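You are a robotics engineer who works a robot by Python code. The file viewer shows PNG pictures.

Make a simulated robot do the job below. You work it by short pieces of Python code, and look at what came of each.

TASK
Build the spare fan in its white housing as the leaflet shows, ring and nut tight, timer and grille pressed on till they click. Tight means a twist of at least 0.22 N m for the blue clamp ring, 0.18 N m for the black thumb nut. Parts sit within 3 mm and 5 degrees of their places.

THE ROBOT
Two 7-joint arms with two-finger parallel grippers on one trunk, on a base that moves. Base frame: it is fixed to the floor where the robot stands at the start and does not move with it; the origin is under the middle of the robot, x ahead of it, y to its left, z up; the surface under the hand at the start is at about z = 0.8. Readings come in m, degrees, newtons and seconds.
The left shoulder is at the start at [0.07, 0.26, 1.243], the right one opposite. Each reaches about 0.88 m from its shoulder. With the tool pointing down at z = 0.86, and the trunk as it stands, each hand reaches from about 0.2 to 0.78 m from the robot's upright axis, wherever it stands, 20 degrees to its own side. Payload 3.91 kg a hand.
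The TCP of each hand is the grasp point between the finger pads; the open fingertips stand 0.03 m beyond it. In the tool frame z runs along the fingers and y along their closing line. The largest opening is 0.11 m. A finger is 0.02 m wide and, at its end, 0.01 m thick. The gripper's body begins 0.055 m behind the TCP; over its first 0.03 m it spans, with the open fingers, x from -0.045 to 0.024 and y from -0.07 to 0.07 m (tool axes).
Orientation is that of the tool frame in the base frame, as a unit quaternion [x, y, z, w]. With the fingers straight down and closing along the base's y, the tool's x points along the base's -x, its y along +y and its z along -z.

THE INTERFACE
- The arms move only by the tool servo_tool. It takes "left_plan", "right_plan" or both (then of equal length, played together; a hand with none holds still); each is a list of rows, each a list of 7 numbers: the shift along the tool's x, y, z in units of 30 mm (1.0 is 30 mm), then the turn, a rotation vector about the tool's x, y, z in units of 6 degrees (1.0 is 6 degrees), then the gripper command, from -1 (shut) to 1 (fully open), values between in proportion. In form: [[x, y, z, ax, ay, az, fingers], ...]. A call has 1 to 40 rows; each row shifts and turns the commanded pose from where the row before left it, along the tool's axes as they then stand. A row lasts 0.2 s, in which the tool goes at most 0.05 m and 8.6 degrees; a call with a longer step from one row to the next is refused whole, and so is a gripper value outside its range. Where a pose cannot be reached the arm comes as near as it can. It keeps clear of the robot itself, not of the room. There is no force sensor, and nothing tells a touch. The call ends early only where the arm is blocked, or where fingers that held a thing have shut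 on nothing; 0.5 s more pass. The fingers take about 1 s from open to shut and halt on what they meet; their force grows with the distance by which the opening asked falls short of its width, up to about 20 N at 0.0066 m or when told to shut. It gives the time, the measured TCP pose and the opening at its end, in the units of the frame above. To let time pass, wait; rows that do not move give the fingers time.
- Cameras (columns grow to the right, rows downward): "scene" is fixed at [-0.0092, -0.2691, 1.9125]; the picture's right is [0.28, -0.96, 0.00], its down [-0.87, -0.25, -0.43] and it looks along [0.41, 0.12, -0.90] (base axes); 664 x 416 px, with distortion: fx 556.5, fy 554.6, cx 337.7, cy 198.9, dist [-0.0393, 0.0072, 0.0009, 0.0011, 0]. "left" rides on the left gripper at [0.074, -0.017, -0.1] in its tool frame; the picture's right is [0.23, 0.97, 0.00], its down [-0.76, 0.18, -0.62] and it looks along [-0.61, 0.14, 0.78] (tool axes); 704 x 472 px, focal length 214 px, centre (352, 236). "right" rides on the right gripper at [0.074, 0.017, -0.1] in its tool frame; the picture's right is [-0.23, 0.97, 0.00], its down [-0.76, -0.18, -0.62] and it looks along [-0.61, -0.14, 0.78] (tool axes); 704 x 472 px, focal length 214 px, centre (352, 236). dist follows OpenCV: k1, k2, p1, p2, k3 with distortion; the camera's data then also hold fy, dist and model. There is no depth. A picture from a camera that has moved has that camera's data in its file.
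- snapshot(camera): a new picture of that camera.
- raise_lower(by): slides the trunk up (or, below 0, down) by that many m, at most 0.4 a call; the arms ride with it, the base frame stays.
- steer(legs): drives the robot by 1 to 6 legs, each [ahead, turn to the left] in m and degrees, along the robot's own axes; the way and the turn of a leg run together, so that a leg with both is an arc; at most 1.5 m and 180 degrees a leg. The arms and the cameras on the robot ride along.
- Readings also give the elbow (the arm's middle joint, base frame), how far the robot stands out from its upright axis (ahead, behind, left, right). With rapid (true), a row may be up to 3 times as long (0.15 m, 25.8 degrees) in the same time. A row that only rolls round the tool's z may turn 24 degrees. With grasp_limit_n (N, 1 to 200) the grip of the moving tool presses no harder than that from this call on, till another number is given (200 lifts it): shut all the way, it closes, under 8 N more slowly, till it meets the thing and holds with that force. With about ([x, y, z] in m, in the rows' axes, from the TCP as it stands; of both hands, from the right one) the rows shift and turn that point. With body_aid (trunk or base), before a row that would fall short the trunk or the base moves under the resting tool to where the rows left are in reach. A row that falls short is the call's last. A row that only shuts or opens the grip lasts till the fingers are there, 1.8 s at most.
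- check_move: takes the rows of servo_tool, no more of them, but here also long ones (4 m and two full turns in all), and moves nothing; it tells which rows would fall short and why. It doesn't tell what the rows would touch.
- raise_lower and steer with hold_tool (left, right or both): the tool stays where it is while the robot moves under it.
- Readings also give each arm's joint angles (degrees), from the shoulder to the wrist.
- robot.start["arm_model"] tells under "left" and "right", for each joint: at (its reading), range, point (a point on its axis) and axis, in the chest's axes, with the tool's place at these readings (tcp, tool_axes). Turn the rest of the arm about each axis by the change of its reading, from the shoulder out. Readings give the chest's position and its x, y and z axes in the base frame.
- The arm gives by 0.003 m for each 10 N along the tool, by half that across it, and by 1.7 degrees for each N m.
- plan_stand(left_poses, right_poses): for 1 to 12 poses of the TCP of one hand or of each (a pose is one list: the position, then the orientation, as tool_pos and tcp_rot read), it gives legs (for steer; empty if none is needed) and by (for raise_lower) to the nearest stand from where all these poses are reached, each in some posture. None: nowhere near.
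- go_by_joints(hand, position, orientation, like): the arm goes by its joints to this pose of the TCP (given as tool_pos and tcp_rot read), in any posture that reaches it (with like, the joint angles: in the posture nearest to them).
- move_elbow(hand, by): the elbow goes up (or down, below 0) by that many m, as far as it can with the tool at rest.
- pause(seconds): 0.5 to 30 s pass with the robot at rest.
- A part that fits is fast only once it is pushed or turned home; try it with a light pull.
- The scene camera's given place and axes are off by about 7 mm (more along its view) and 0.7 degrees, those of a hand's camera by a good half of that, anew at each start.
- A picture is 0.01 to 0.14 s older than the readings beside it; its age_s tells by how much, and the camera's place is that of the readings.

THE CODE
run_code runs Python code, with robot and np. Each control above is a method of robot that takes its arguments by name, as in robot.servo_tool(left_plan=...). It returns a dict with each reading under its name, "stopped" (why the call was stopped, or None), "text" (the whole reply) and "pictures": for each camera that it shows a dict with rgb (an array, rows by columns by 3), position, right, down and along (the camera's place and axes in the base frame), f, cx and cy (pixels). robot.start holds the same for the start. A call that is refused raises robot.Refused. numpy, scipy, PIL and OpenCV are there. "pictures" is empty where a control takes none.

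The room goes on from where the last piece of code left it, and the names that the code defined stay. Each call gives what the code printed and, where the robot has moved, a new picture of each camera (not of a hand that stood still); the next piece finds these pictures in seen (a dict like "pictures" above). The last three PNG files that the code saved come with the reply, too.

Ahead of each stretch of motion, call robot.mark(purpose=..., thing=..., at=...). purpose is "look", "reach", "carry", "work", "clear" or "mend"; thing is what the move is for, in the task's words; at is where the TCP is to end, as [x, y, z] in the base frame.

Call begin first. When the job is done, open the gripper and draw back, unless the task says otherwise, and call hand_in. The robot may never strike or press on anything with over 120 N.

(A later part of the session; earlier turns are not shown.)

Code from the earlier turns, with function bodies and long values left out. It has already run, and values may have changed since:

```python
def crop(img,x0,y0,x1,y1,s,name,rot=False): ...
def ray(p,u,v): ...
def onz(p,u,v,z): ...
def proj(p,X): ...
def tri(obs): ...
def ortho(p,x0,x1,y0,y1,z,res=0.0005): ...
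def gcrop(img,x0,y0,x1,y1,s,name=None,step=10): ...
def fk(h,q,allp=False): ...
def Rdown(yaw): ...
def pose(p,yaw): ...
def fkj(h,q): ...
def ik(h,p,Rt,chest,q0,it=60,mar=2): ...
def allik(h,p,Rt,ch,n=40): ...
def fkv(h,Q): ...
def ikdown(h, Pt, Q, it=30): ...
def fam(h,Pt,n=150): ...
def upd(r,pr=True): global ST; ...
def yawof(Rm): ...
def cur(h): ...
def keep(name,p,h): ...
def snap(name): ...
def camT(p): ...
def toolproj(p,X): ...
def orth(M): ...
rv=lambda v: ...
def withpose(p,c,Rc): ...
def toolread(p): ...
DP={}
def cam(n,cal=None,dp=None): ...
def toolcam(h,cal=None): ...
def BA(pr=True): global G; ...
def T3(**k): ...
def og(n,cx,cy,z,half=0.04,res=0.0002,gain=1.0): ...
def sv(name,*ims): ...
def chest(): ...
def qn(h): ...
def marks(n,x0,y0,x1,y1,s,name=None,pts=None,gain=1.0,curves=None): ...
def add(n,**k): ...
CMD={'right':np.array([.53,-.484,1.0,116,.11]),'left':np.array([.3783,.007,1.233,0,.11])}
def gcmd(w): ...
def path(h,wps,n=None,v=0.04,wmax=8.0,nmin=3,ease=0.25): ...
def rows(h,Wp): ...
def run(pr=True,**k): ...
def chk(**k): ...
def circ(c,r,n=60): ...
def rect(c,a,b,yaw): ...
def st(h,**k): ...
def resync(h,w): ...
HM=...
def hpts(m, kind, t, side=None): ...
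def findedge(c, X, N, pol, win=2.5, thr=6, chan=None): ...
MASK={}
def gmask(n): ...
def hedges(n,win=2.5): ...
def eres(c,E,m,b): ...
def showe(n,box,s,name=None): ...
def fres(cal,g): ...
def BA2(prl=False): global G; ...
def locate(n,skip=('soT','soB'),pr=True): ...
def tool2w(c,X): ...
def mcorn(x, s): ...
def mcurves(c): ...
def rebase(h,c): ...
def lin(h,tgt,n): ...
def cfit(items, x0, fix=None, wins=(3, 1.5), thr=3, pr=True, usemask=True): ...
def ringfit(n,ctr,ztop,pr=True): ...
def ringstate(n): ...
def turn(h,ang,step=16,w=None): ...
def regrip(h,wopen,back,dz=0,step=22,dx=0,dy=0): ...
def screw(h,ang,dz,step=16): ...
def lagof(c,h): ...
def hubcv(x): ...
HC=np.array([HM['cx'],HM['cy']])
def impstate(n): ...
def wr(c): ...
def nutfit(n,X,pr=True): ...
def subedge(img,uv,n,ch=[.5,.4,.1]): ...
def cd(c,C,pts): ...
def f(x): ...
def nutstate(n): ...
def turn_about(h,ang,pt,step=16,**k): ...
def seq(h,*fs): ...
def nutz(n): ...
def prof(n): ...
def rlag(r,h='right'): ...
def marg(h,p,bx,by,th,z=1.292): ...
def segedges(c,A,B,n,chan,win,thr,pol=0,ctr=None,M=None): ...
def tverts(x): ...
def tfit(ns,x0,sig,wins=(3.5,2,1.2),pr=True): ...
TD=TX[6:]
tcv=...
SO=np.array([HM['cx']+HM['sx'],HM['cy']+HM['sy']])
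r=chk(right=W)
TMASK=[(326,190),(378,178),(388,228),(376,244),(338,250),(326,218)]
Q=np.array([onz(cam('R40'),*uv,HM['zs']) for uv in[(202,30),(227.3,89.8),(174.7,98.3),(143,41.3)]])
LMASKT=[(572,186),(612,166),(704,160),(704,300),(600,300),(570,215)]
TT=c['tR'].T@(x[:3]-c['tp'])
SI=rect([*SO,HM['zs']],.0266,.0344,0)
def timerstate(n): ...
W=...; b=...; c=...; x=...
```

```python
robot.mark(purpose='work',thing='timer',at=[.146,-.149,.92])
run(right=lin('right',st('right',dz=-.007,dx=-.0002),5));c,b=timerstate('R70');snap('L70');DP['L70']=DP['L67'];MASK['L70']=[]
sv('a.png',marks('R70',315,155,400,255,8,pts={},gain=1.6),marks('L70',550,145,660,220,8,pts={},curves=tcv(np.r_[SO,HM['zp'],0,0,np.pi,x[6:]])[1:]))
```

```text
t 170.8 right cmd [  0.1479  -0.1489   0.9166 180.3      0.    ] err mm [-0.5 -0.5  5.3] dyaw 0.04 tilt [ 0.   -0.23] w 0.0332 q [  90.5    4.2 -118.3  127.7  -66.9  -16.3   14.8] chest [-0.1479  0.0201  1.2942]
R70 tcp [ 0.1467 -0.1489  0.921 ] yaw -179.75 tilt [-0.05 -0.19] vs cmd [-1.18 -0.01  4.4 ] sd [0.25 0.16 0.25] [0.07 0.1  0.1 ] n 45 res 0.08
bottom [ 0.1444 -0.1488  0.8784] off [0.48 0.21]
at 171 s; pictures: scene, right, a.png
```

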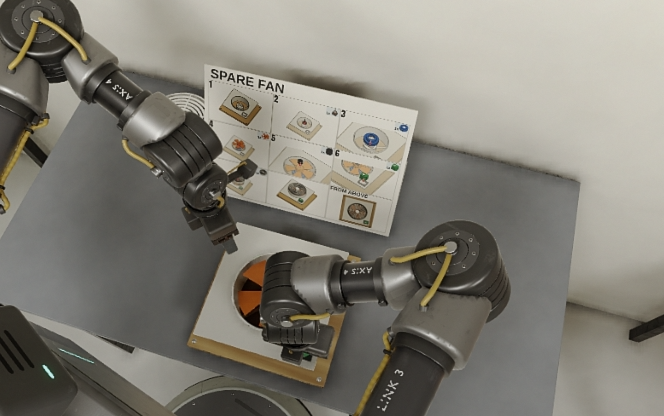

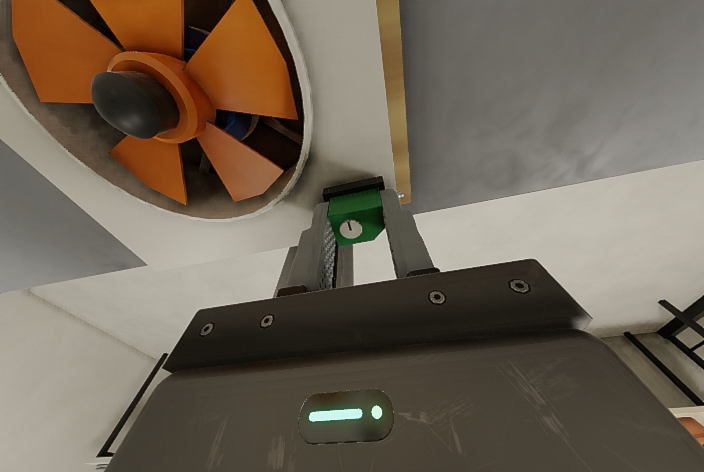

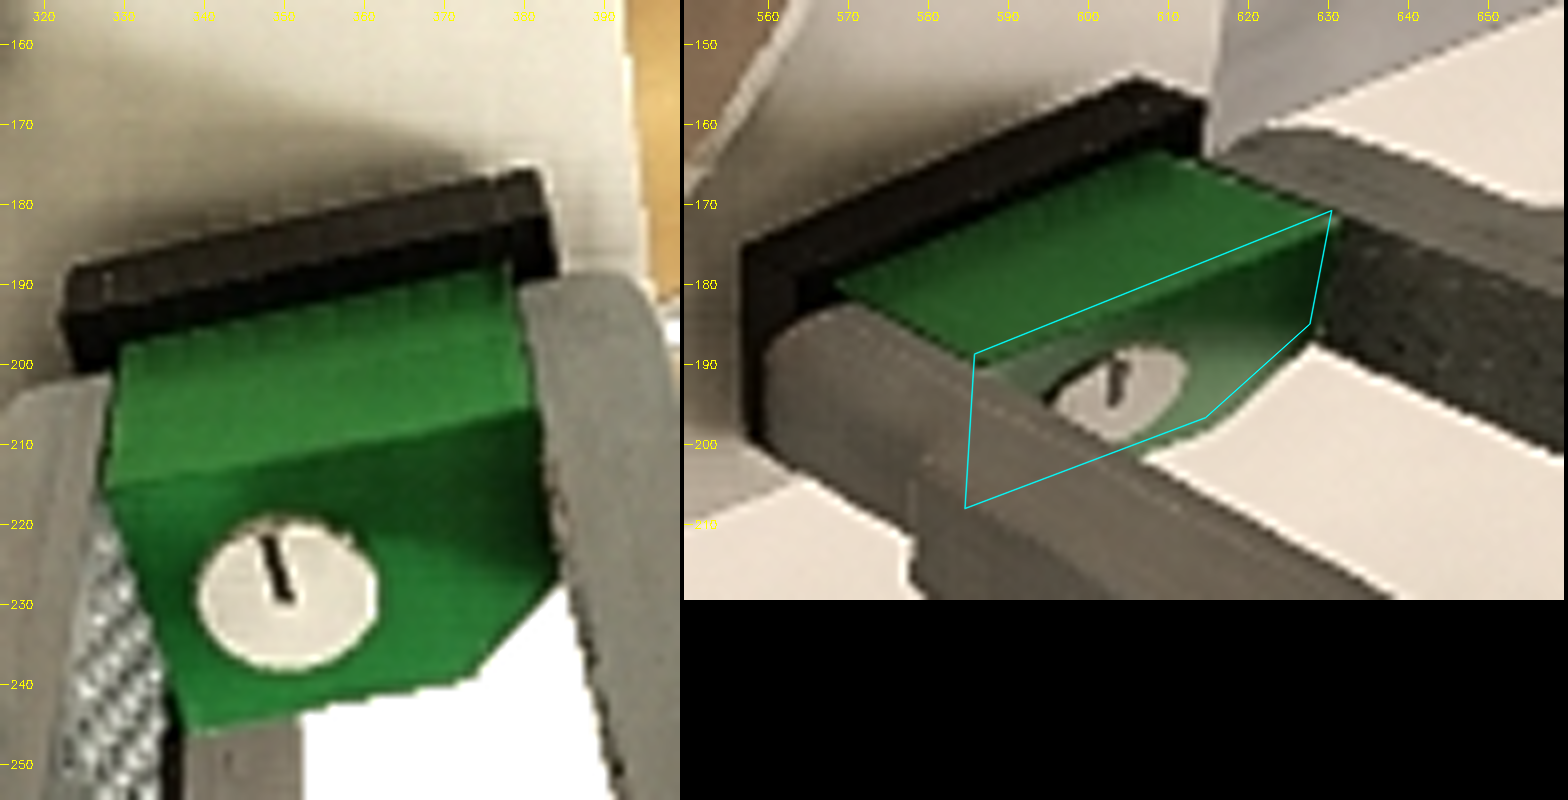

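```python
run(right=lin('right',st('right',dz=-.0035,dx=-.0002),3));c,b=timerstate('R71');snap('L71');DP['L71']=DP['L67'];MASK['L71']=[]
sv('a.png',marks('R71',315,155,400,255,8,pts={},gain=1.6),marks('L71',550,145,660,220,8,pts={},curves=tcv(np.r_[SO,HM['zp'],0,0,np.pi,x[6:]])[1:]))
```

```text
t 171.5 right cmd [  0.1477  -0.1489   0.9131 180.3      0.    ] err mm [-0.3 -0.5  8.8] dyaw 0.04 tilt [ 0.   -0.23] w 0.0332 q [  90.4    4.2 -118.3  127.6  -66.9  -16.4   14.6] chest [-0.1481  0.0187  1.2931]
R71 tcp [ 0.1467 -0.1489  0.9207] yaw -179.72 tilt [-0.01 -0.21] vs cmd [-0.97 -0.    7.58] sd [0.24 0.15 0.25] [0.07 0.1  0.1 ] n 45 res 0.07
bottom [ 0.1444 -0.1488  0.8781] off [0.52 0.21]
at 172 s; pictures: scene, a.png
```

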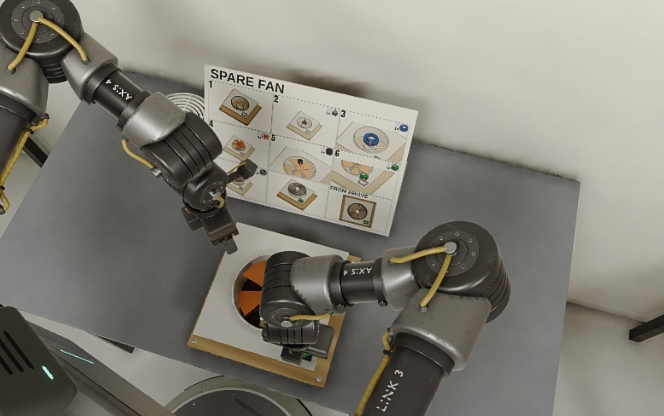

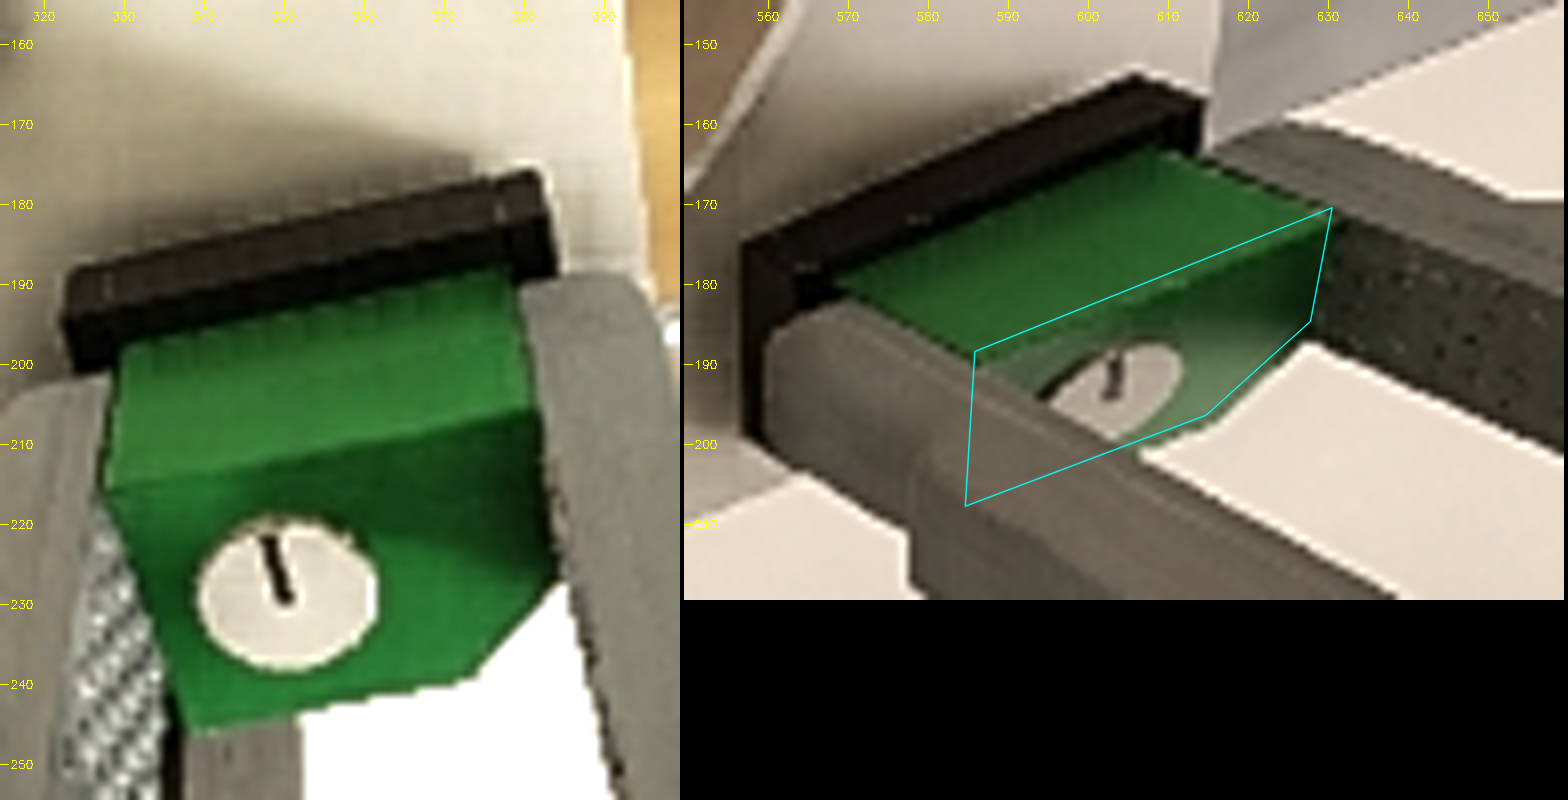

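```python
run(right=lin('right',st('right',z=.9232),4));c,b=timerstate('R72');snap('L72');DP['L72']=DP['L67'];MASK['L72']=[]
sv('a.png',marks('R72',315,155,400,255,8,pts={},gain=1.6),marks('L72',550,145,660,220,8,pts={},curves=tcv(np.r_[SO,HM['zp'],0,0,np.pi,x[6:]])[1:]))
```

```text
t 172.6 right cmd [  0.1477  -0.1489   0.9232 180.3      0.    ] err mm [-0.3 -0.6 -1.2] dyaw -0.19 tilt [ 0.   -0.23] w 0.0332 q [  90.5    4.2 -118.2  128.1  -67.   -16.6   15.2] chest [-0.1453  0.0183  1.2943]
R72 tcp [ 0.1466 -0.1489  0.9207] yaw -179.80 tilt [-0.03 -0.14] vs cmd [-1.06  0.01 -2.49] sd [0.24 0.15 0.25] [0.07 0.1  0.1 ] n 45 res 0.07
bottom [ 0.1443 -0.1487  0.8781] off [0.43 0.28]
at 173 s; pictures: scene, a.png
```

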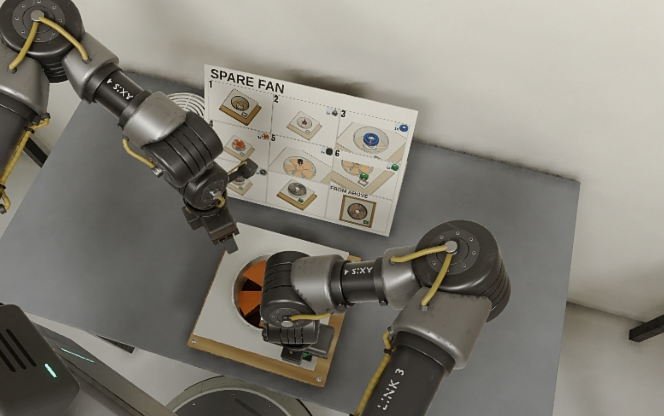

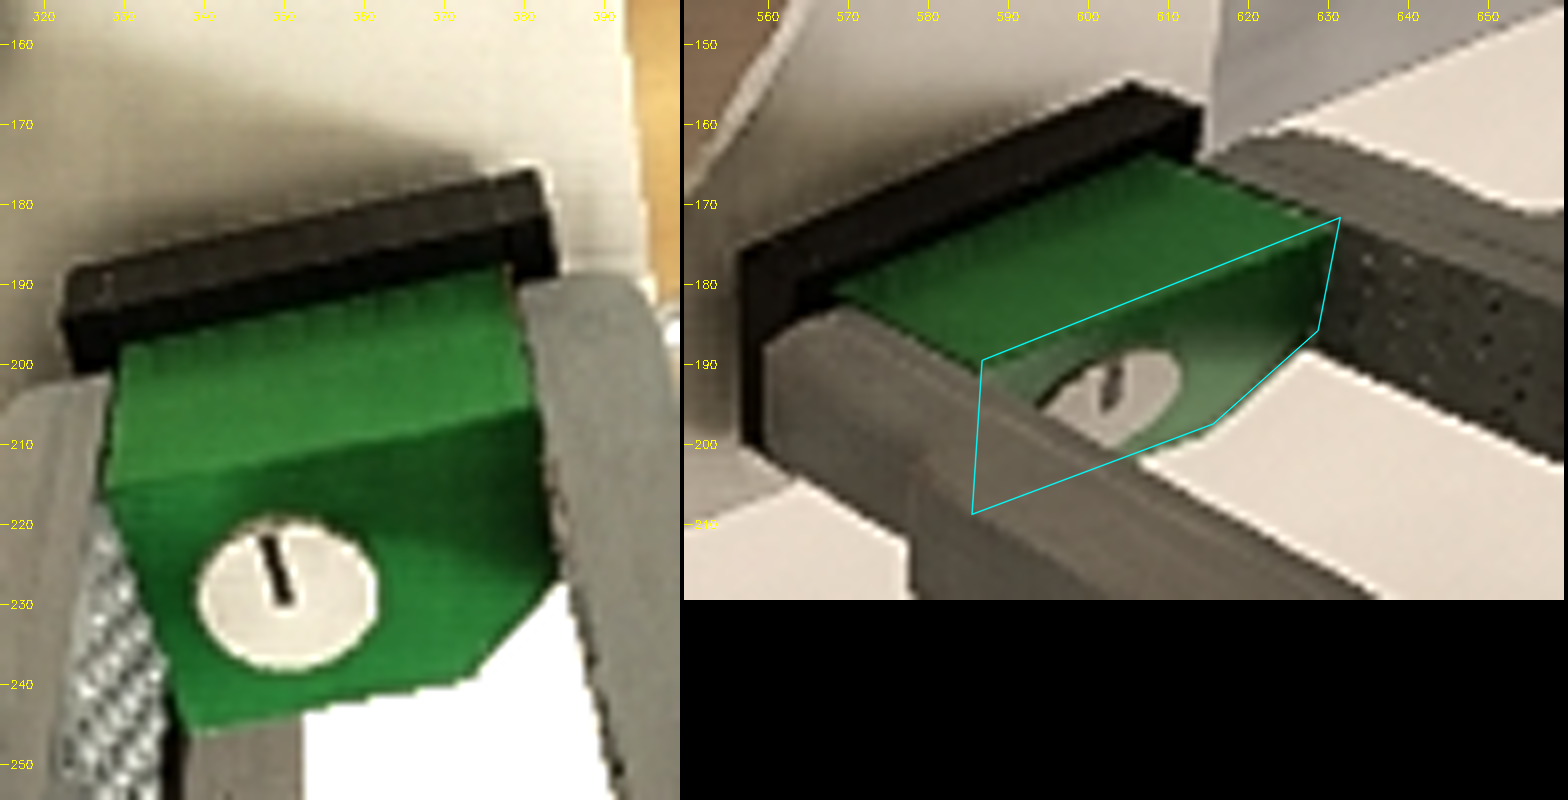

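```python
locate('L63',('pk','hub','bot'))
print(T3(S0=(176,118.6),L0=(463.8,198.3),L63=(127,30)))
GX=cfit([(n,0,-1,'near',None) for n in('S0','L0','L5','L63')]+[(n,1,-1,'far',None) for n in('S0','L0','L5','L63')]+[(n,2,-1,'near',None) for n in('S0','L0','L5','L63','L30')],[.557,.287,.020,.856,.08,.84,.08,.8005],wins=(4,3,2,1.2))
def gcv(x): return [circ([x[0],x[1],x[3+2*i]],x[2+2*i],120) for i in range(3)]+[circ([x[0],x[1],x[5]],x[2])]
marks('L63',10,0,270,150,5,'a.png',pts={},curves=gcv(GX));marks('L63',10,0,270,150,5,'b.png',pts={})
sv('c.png',og('S0',GX[0],GX[1],GX[5],.09,.0003),og('L63',GX[0],GX[1],GX[5],.09,.0003))
```

```text
L63 tcp [0.4142 0.1412 0.9936] yaw 150.02 tilt [-0.06 -0.22] vs cmd [120.74  94.58  -1.45] sd [0.57 0.25 0.64] [0.09 0.05 0.07] n 88 res 0.07
(array([0.5565, 0.286 , 0.8573]), 0.8)
[555.46 284.83  20.7  860.29  73.36 847.56  82.77 802.04] sd [0.16 0.23 0.19 0.44 0.2  0.42 0.21 0.58] [(33, 0.17), (32, 0.3), (9, 0.95), (25, 0.19), (34, 0.08), (23, 0.21), (16, 0.6), (22, 0.12), (18, 0.16), (14, 0.08), (14, 0.44), (9, 0.2), (10, 0.08)]
at 173 s; pictures: a.png, b.png, c.png
```

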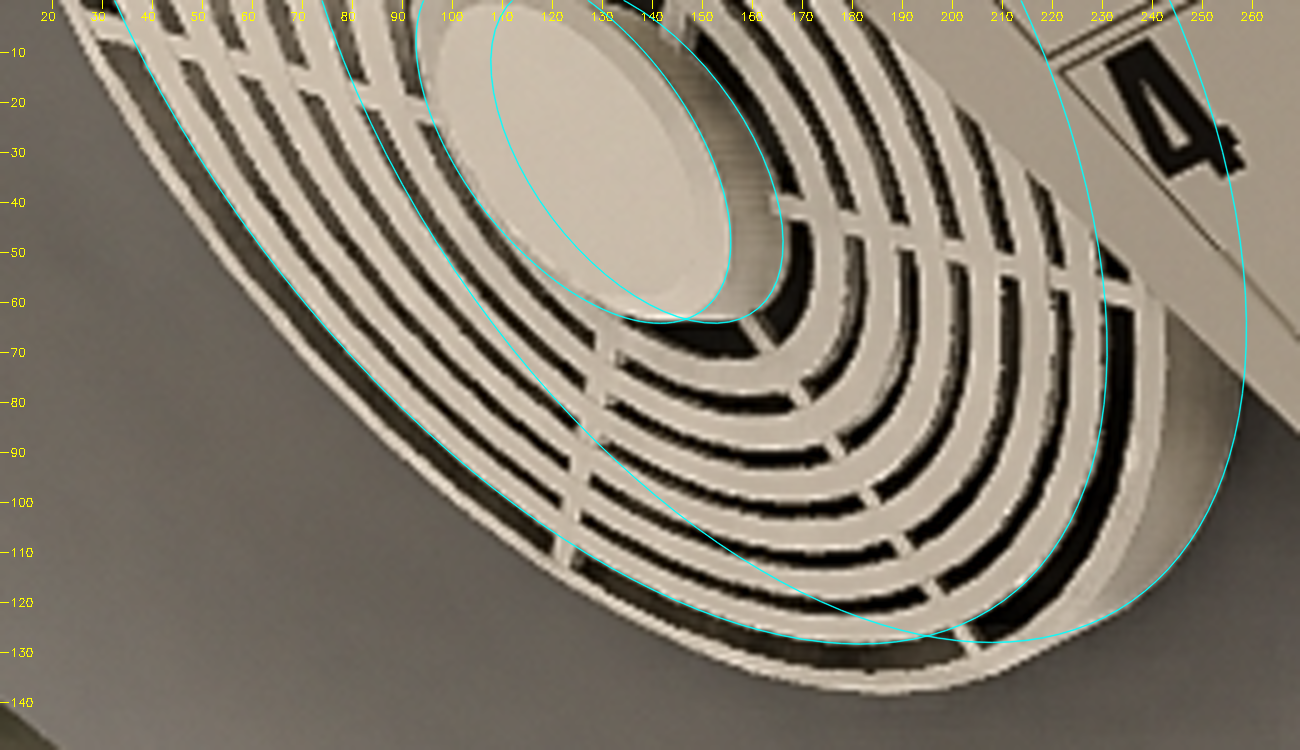

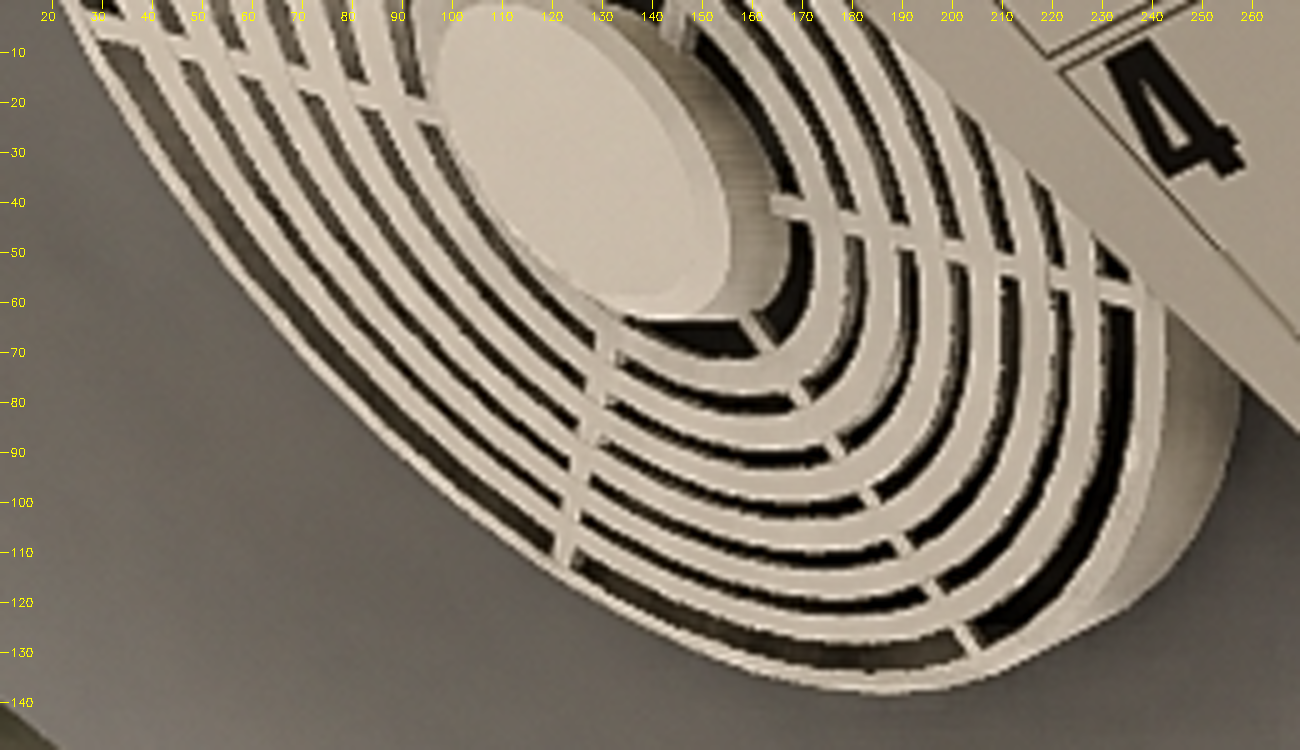

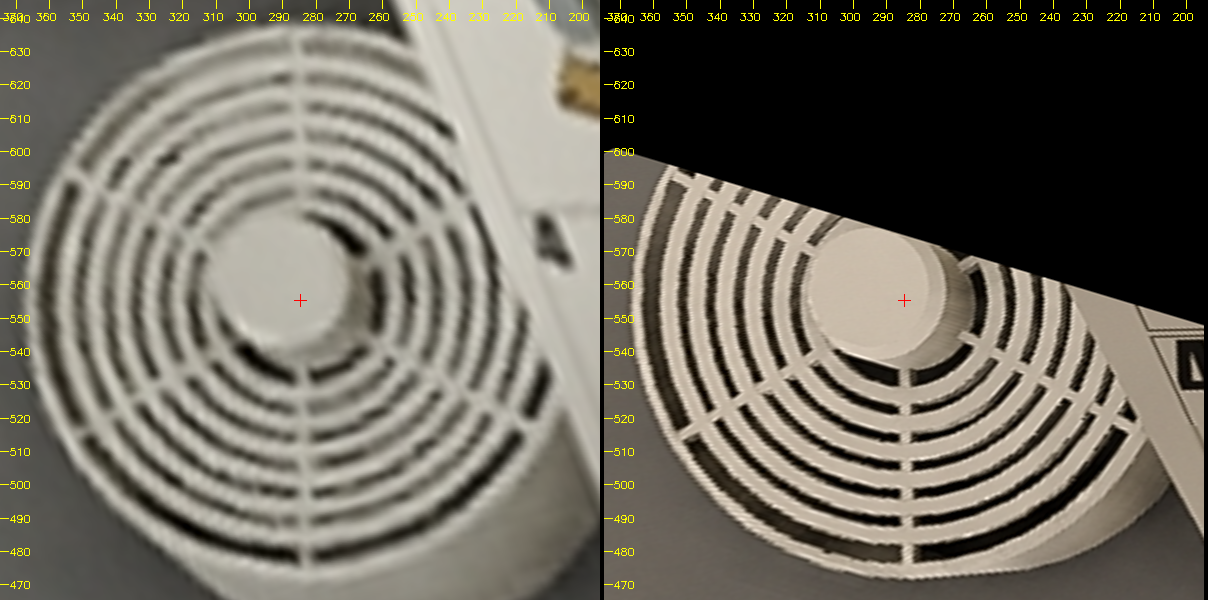

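```python
CMD['left'][:3]=cam('L67')['tp']
WL=path('left',[[.39,.235,.975,180,.066],[.52,.285,.93,218,.06],[.5555,.285,.892,225,.058]],v=0.03)
WR=seq('right',lambda:np.array([st('right',z=.921,w=.046)]*3),lambda:path('right',[[.15,-.152,.955,180.3,.046],[.27,-.275,.98,180.3,.046]],n=len(WL)-3))
r=chk(left=WL,right=WR);print(len(WL))
if 'every row' in r['text']:
    robot.mark(purpose='reach',thing='grille',at=[.5555,.285,.877])
    run(left=WL,right=WR);snap('L73');snap('R73');snap('S73')
    marks('L73',210,60,500,300,5,'a.png',pts={},curves=gcv(GX))
```

```text
every row is in reach
19
t 176.8 left cmd [  0.5555   0.285    0.892  225.       0.058 ] err mm [-0.6 -1.8 -1.3] dyaw -0.33 tilt [-0.32 -0.13] w 0.059 q [  86.6   35.1 -120.1   55.9  -61.3   15.2   -4.8] chest [-0.1472  0.018   1.2923]
t 176.8 right cmd [  0.27   -0.275   0.98  180.3     0.046] err mm [-0.8 -1.   3. ] dyaw -0.19 tilt [ 0.   -0.23] w 0.0462 q [ 100.7   23.2 -116.7  110.7  -65.7    1.4  -19.7] chest [-0.1472  0.018   1.2923]
at 177 s; pictures: scene, right, left, a.png
```

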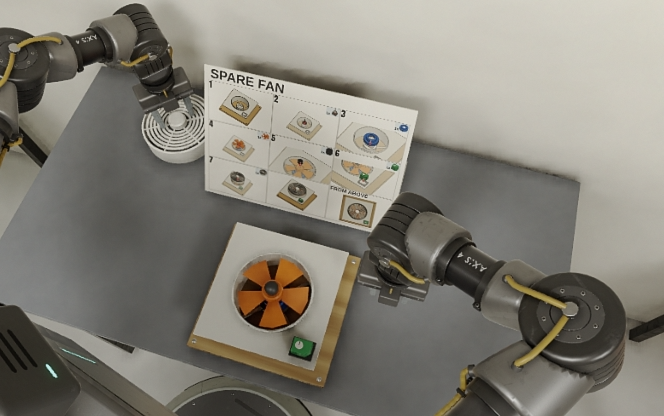

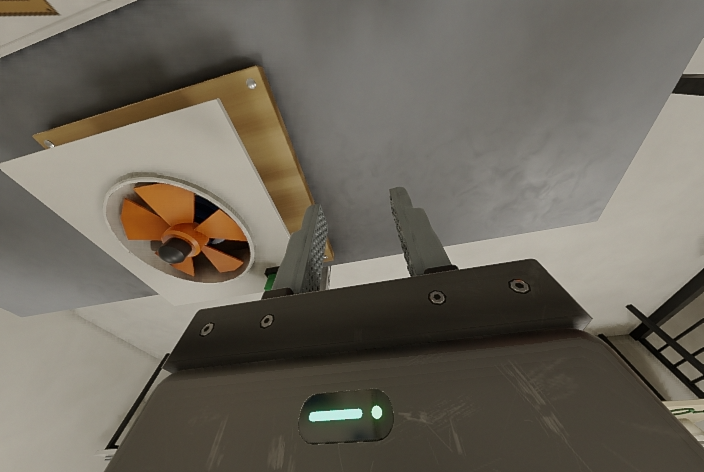

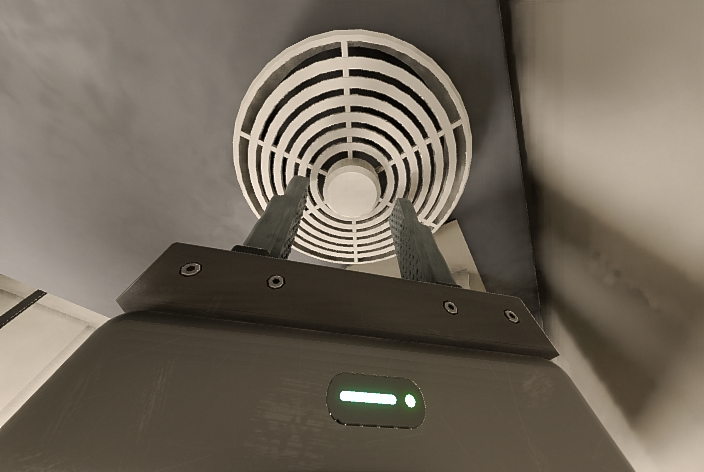

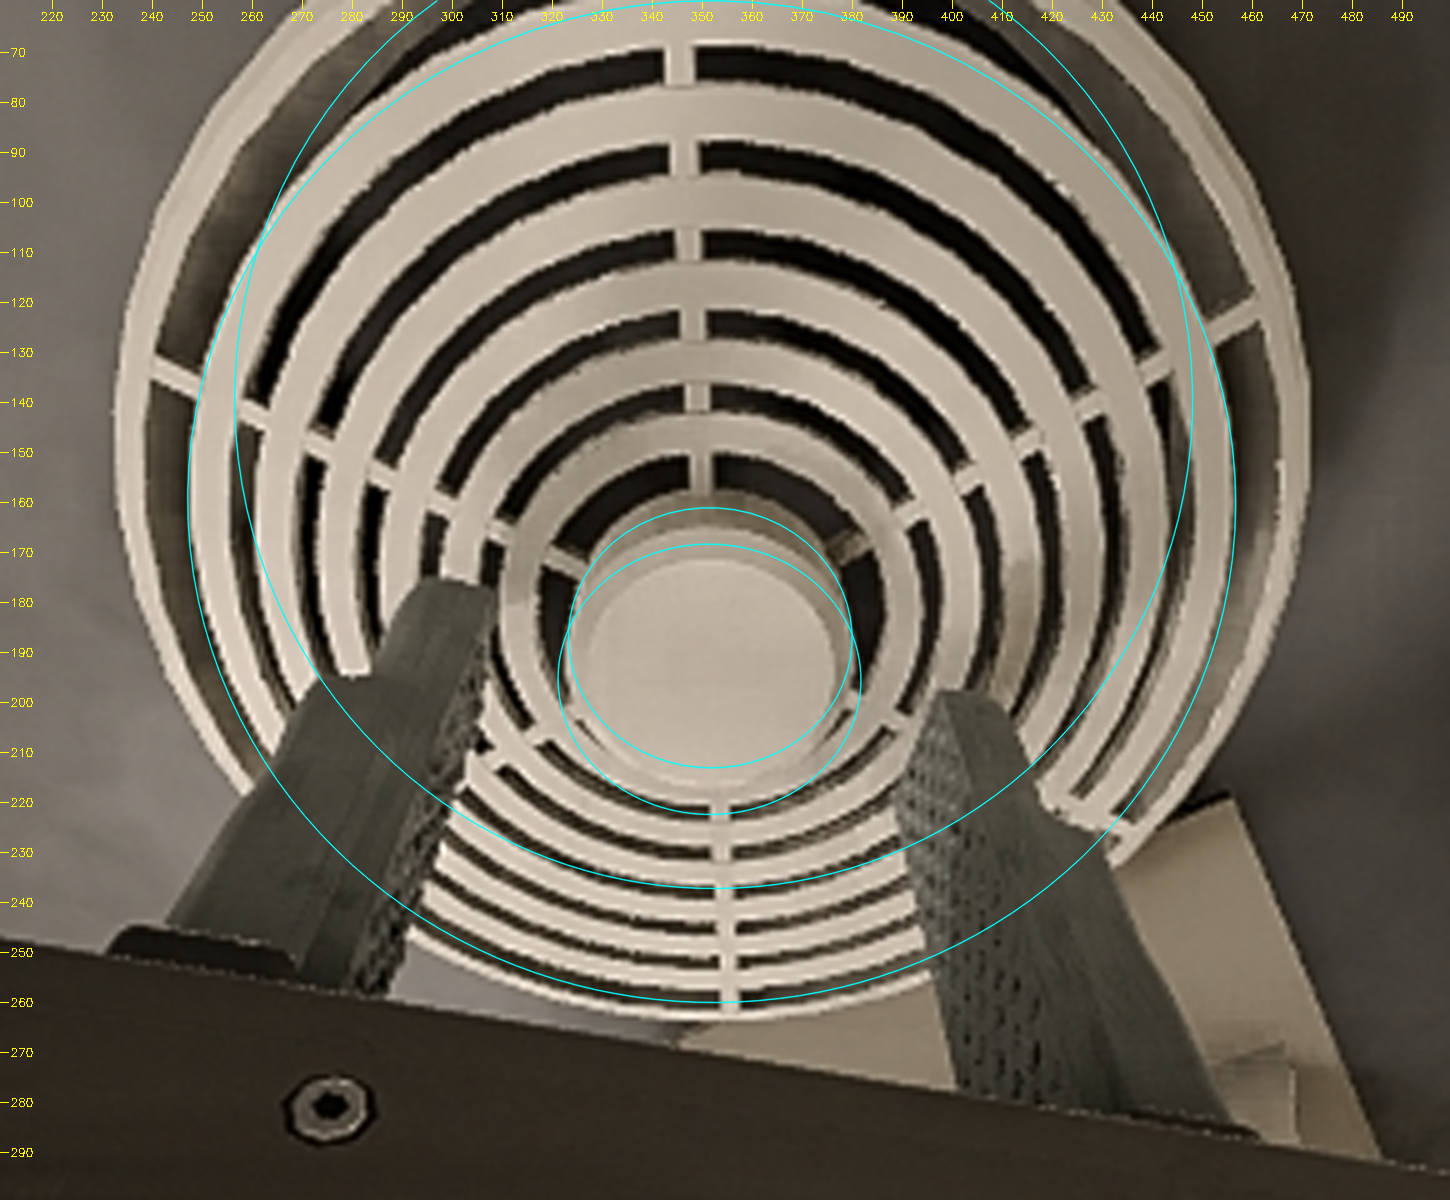

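```python
G2=cfit([(n,0,-1,'far',None) for n in('S0','L0','L5','L63','L66')]+[(n,1,1,'all',None) for n in('S0','L0','L5','L63','L66')]+[(n,2,-1,'near',None) for n in('S0','L0','L5','L63','L30','L66')],[.5555,.285,.0825,.846,.0795,.846,.0825,.8005],wins=(2,1.2))
def grfit(n,X,pr=True):
    sv_=MASK.pop(n,None)
    x=cfit([(n,0,-1,'all',None),(n,1,1,'all',None)],[X[0],X[1],G2[2],X[2],G2[4],X[2]],fix={2:1e-5},wins=(4,2,1.2),pr=pr)
    if sv_ is not None: MASK[n]=sv_
    c=cam(n);t=c['tR'].T@(np.array([x[0],x[1],x[3]])-c['tp']);print('in tool',t*1e3);return x,t
x,t=grfit('L73',[G2[0],G2[1],G2[3]])
k=cfit([('L73',0,-1,'near',None),('L73',1,-1,'near',None),('L73',2,-1,'near',None)],[x[0],x[1],.0198,x[3]-.001,.0198,x[3]+.012,.017,x[3]+.015],fix={0:1e-5,1:1e-5},wins=(2,1.2))
marks('L73',220,20,490,280,5,'a.png',pts={},curves=[circ([x[0],x[1],x[3+2*i]],x[2+2*i],120) for i in range(2)]+[circ([k[0],k[1],k[3+2*i]],k[2+2*i],120) for i in range(3)]);
```

```text
[555.64 285.54  83.59 845.28  78.78 846.83  82.69 800.5 ] sd [0.11 0.14 0.19 0.31 0.08 0.16 0.17 0.32] [(32, 0.21), (23, 0.31), (18, 0.33), (23, 0.21), (5, 0.14), (62, 0.2), (41, 0.35), (33, 0.79), (36, 0.14), (23, 0.2), (18, 0.07), (14, 0.06), (14, 0.43), (9, 0.47), (10, 0.13), (13, 0.39)]
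[556.33 286.1   83.59 843.99  79.13 845.67] sd [0.04 0.04 0.01 0.12 0.07 0.21] [(44, 0.16), (45, 0.19)]
in tool [ 3.204  -0.3791 46.9448]
[556.33 286.1   20.04 842.45  20.26 857.82  16.96 859.88] sd [0.01 0.01 0.17 0.64 0.18 0.59 0.14 0.44] [(26, 0.08), (25, 0.18), (28, 0.06)]
at 177 s; pictures: a.png
```

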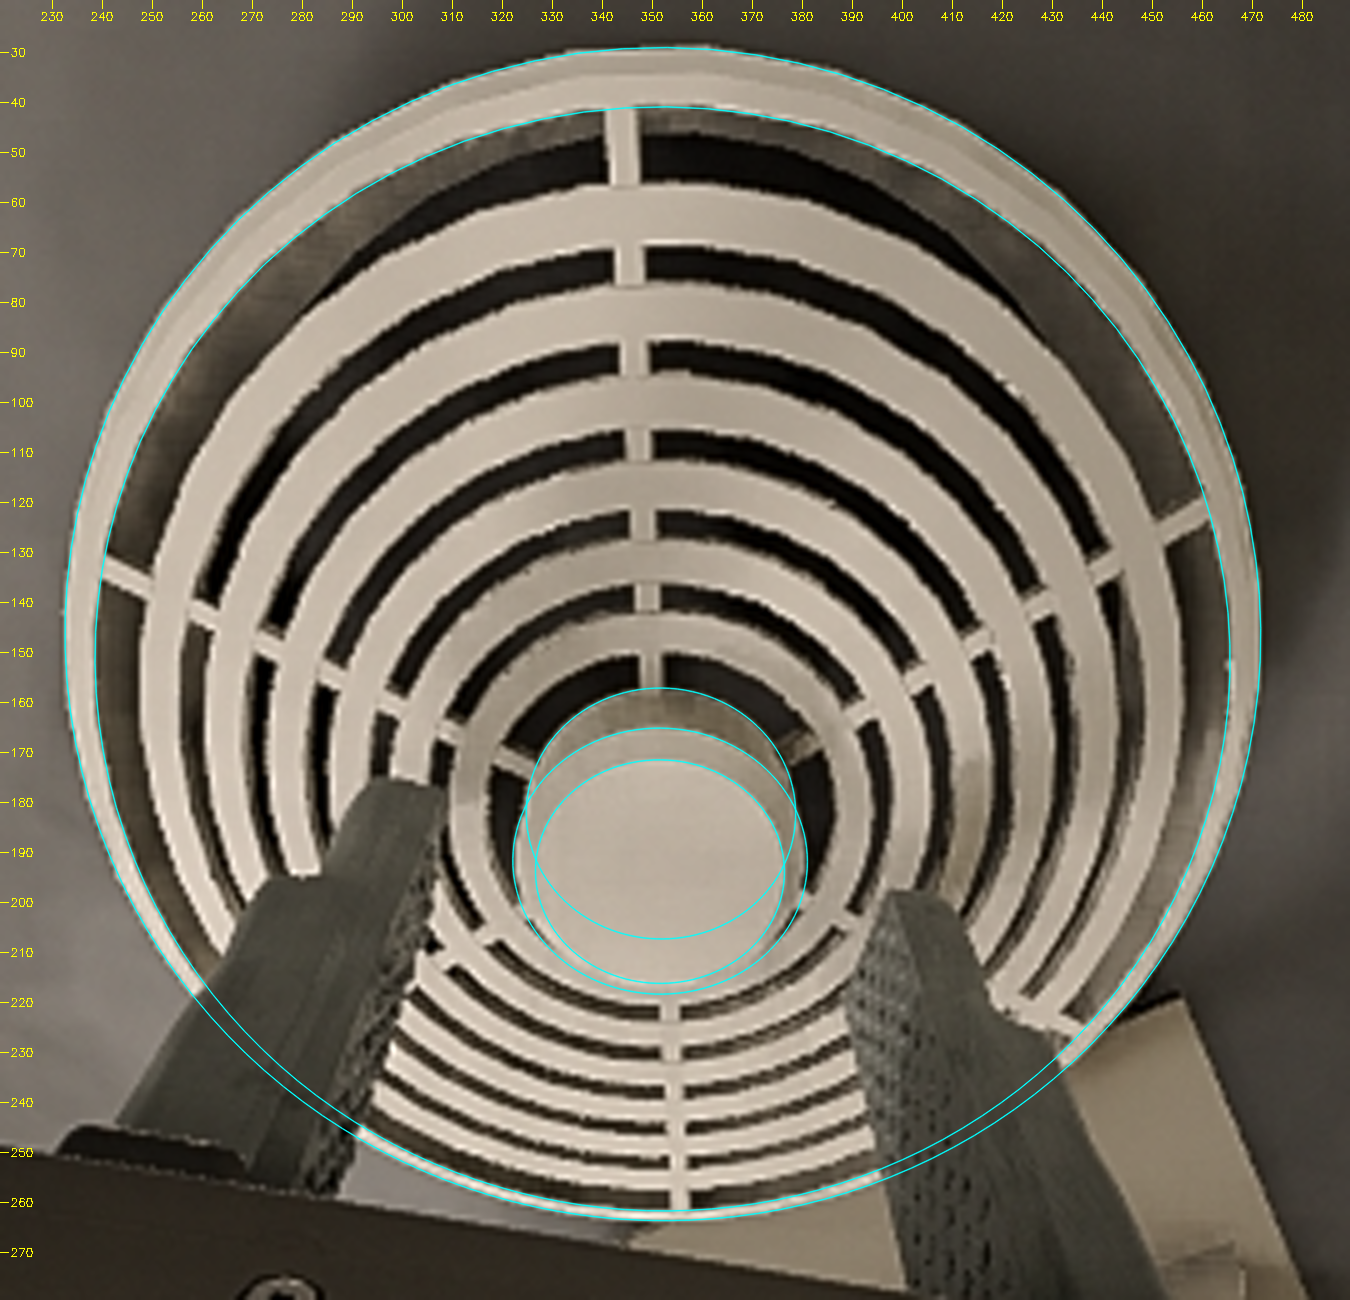

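```python
c=cam('L73');d=c['tR']@np.array([t[0],t[1],.0148])
W=seq('left',lambda:path('left',[st('left',dx=d[0],dy=d[1],dz=d[2],w=.05)],n=4))
run(left=W);snap('L74');x,t=grfit('L74',[x[0],x[1],x[3]])
c=cam('L74');d=c['tR']@np.array([t[0],t[1],t[2]-.0322]);print(d)
a=st('left',dx=d[0],dy=d[1],dz=d[2],w=.046);b=a.copy();b[4]=0
run(left=np.array([a,b]));snap('L75');x,t=grfit('L75',[x[0],x[1],x[3]])
robot.mark(purpose='carry',thing='grille',at=[.2318,-.0611,.953])
run(left=path('left',[st('left',dz=.025,dx=-.008)],n=4));snap('L76');x,t=grfit('L76',tool2w(cam('L76'),t)[0])
sv('a.png',marks('L75',210,10,500,290,2.5 and 3,pts={}),marks('L76',210,10,500,290,3,pts={}))
```

```text
t 177.9 left cmd [  0.5574   0.2875   0.8772 225.       0.05  ] err mm [0.6 0.1 0.4] dyaw -0.33 tilt [0. 0.] w 0.0516 q [  84.7   34.3 -120.4   53.5  -59.8   15.5   -5.8] chest [-0.1471  0.0183  1.2923]
[557.16 286.62  83.59 844.09  79.11 845.86] sd [0.04 0.04 0.01 0.11 0.06 0.17] [(43, 0.18), (43, 0.16)]
in tool [-0.5805  0.2493 32.434 ]
[-0.0002 -0.0006 -0.0002]
t 179.3 left cmd [  0.5572   0.2869   0.877  225.       0.    ] err mm [-0.2 -0.5 -0.8] dyaw -0.33 tilt [0. 0.] w 0.0392 q [  84.7   34.2 -120.4   53.5  -59.8   15.4   -5.7] chest [-0.1472  0.0182  1.2923]
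[557.04 286.01  83.59 843.79  79.1  845.61] sd [0.04 0.04 0.01 0.1  0.06 0.16] [(46, 0.16), (46, 0.18)]
in tool [ 0.1814 -0.1014 31.9065]
t 180.6 left cmd [  0.5492   0.2869   0.902  225.       0.    ] err mm [ 0.6 -0.7 -1.9] dyaw -0.33 tilt [0. 0.] w 0.0392 q [  87.8   37.  -119.    59.8  -62.5   13.2   -3.8] chest [-0.1469  0.0184  1.2923]
[549.43 286.52  83.59 868.    79.14 869.74] sd [0.04 0.04 0.01 0.1  0.07 0.17] [(46, 0.18), (46, 0.19)]
in tool [ 0.1596 -0.1153 31.9007]
at 181 s; pictures: scene, left, a.png
```

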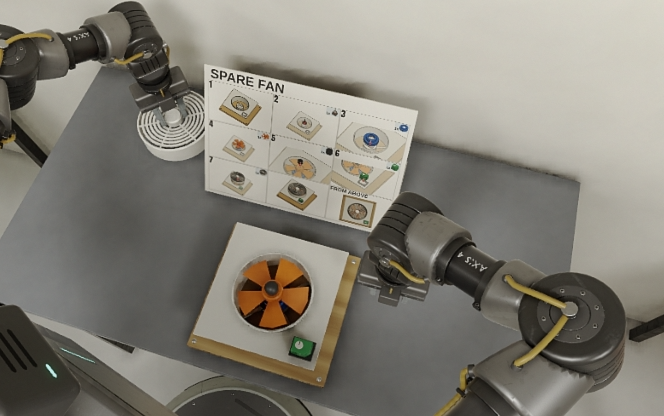

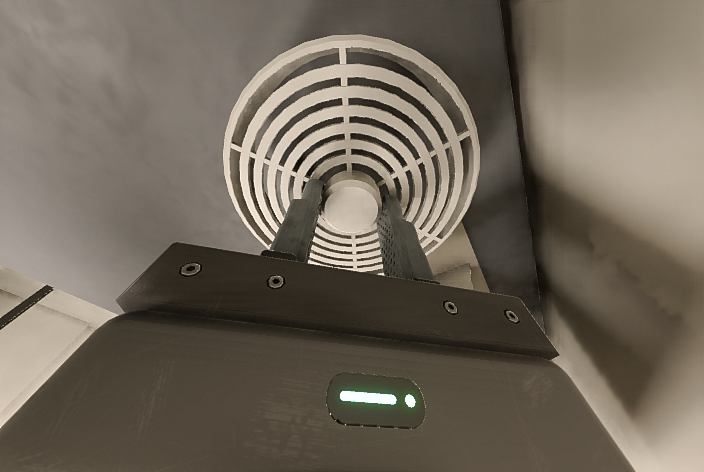

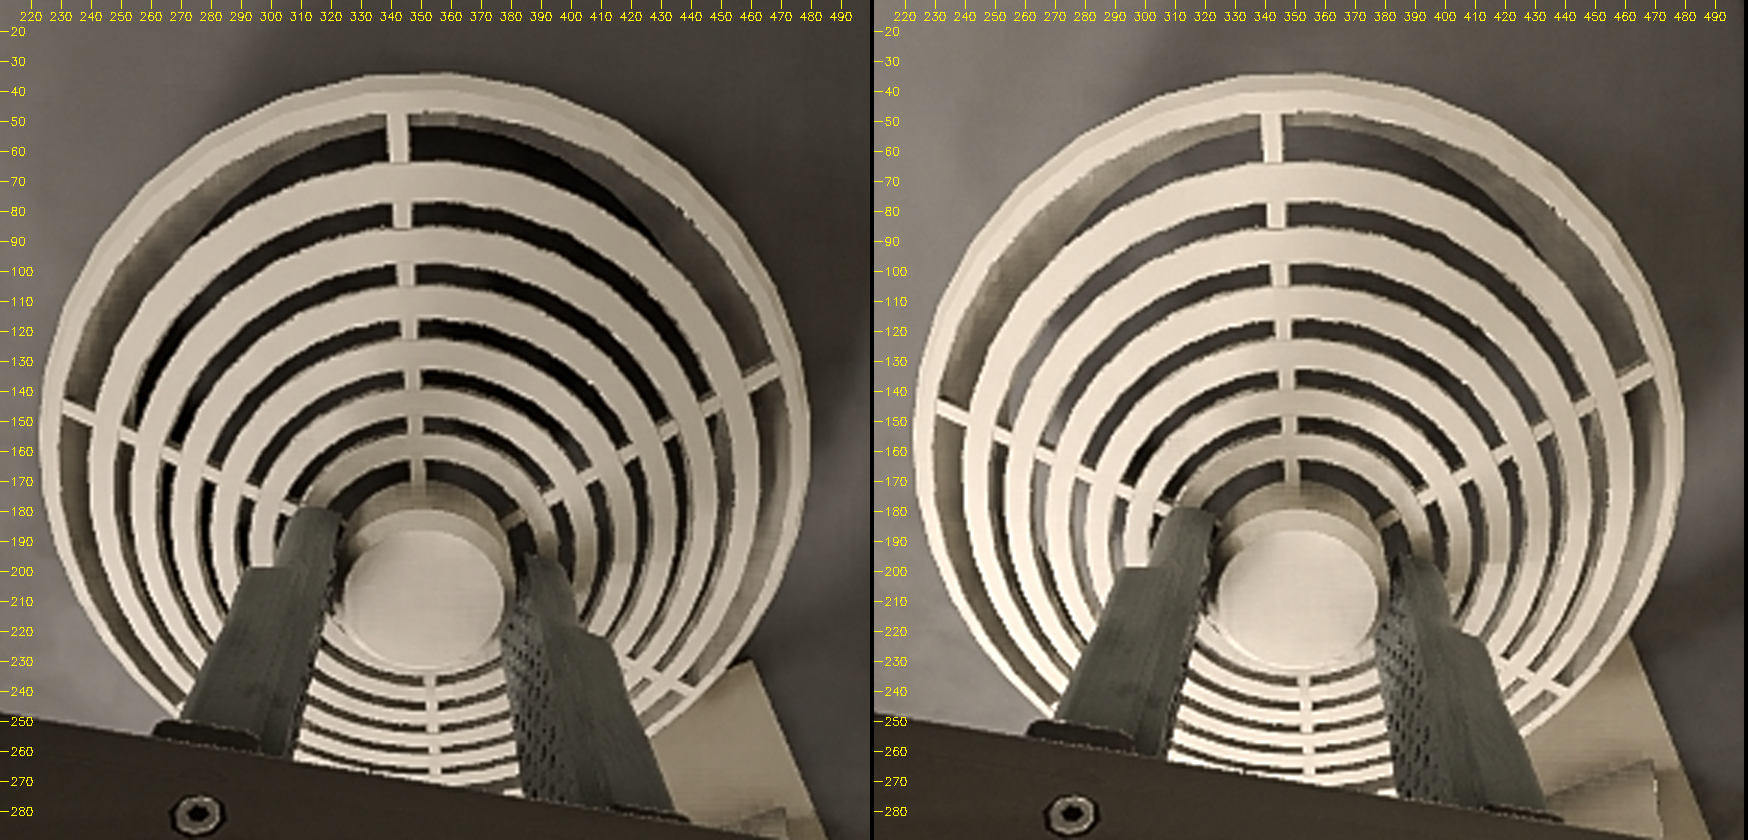

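```python
c=cam('L75');GT=c['tR'].T@(np.array([.55704,.28601,.8003])-c['tp']);print(GT)
an=[np.degrees(np.arctan2(*(onz(c,*uv,.8456)[:2]-[.55704,.28601])[::-1])) for uv in[(342.2,54),(234,146.5),(465,135),(353.8,268)]];print(an)
sp=np.mean([(a+30)%60-30 for a in an]);yw=225-30-sp;print(sp,yw)
W=path('left',[[.42,.285,.962,218,0],[.31,.17,1.0,207,0],[.24,-.035,1.002,yw+1,0],[HC[0],HC[1],.985,yw,0],[HC[0],HC[1],.968,yw,0]],v=0.03)
r=chk(left=W)
GMASK=[(222,160),(235,95),(280,50),(345,31),(410,45),(465,100),(482,160),(468,215),(425,262),(350,280),(270,255),(235,210)]
def grstate(n):
    snap(n);MASK[n]=[GMASK];c=locate(n,('pk','hub','bot','rim','soT','soB'));b=tool2w(c,GT)[0];print('bottom',b,'off',((b[:2]-HC)*1e3).round(2));return c,b
if 'every row' in r['text']:
    r=run(left=W);c,b=grstate('L77');snap('R77');snap('S77');grfit('L77',tool2w(c,t)[0])
    showe('L77',(0,0,704,330),2,'a.png');marks('R77',40,110,330,330,5,'b.png',pts={})
```

```text
[ 0.0002 -0.0001  0.0754]
[np.float64(60.81968944288218), np.float64(120.7080764550844), np.float64(0.6928777628528977), np.float64(-119.99130639763688)]
0.5573343157956456 194.44266568420434
every row is in reach
t 186.3 left cmd [  0.2318  -0.0611   0.968  194.4427   0.    ] err mm [1.1 0.9 0.5] dyaw 0.15 tilt [-0.34 -0.04] w 0.0392 q [  95.9    0.1 -110.3  113.9  -68.8   -2.4   51.7] chest [-0.1468  0.0196  1.2913]
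L77 tcp [ 0.232  -0.0614  0.9688] yaw -165.61 tilt [-0.26 -0.27] vs cmd [ 0.18 -0.28  0.8 ] sd [0.19 0.34 0.12] [0.13 0.09 0.04] n 52 res 0.07
bottom [ 0.2318 -0.0616  0.8934] off [-0.01 -0.52]
[231.92 -61.56  83.59 936.9   79.27 938.38] sd [0.04 0.04 0.01 0.15 0.07 0.19] [(33, 0.19), (43, 0.2)]
in tool [ 0.0576  0.0178 31.9073]
at 186 s; pictures: scene, left, a.png, b.png
```

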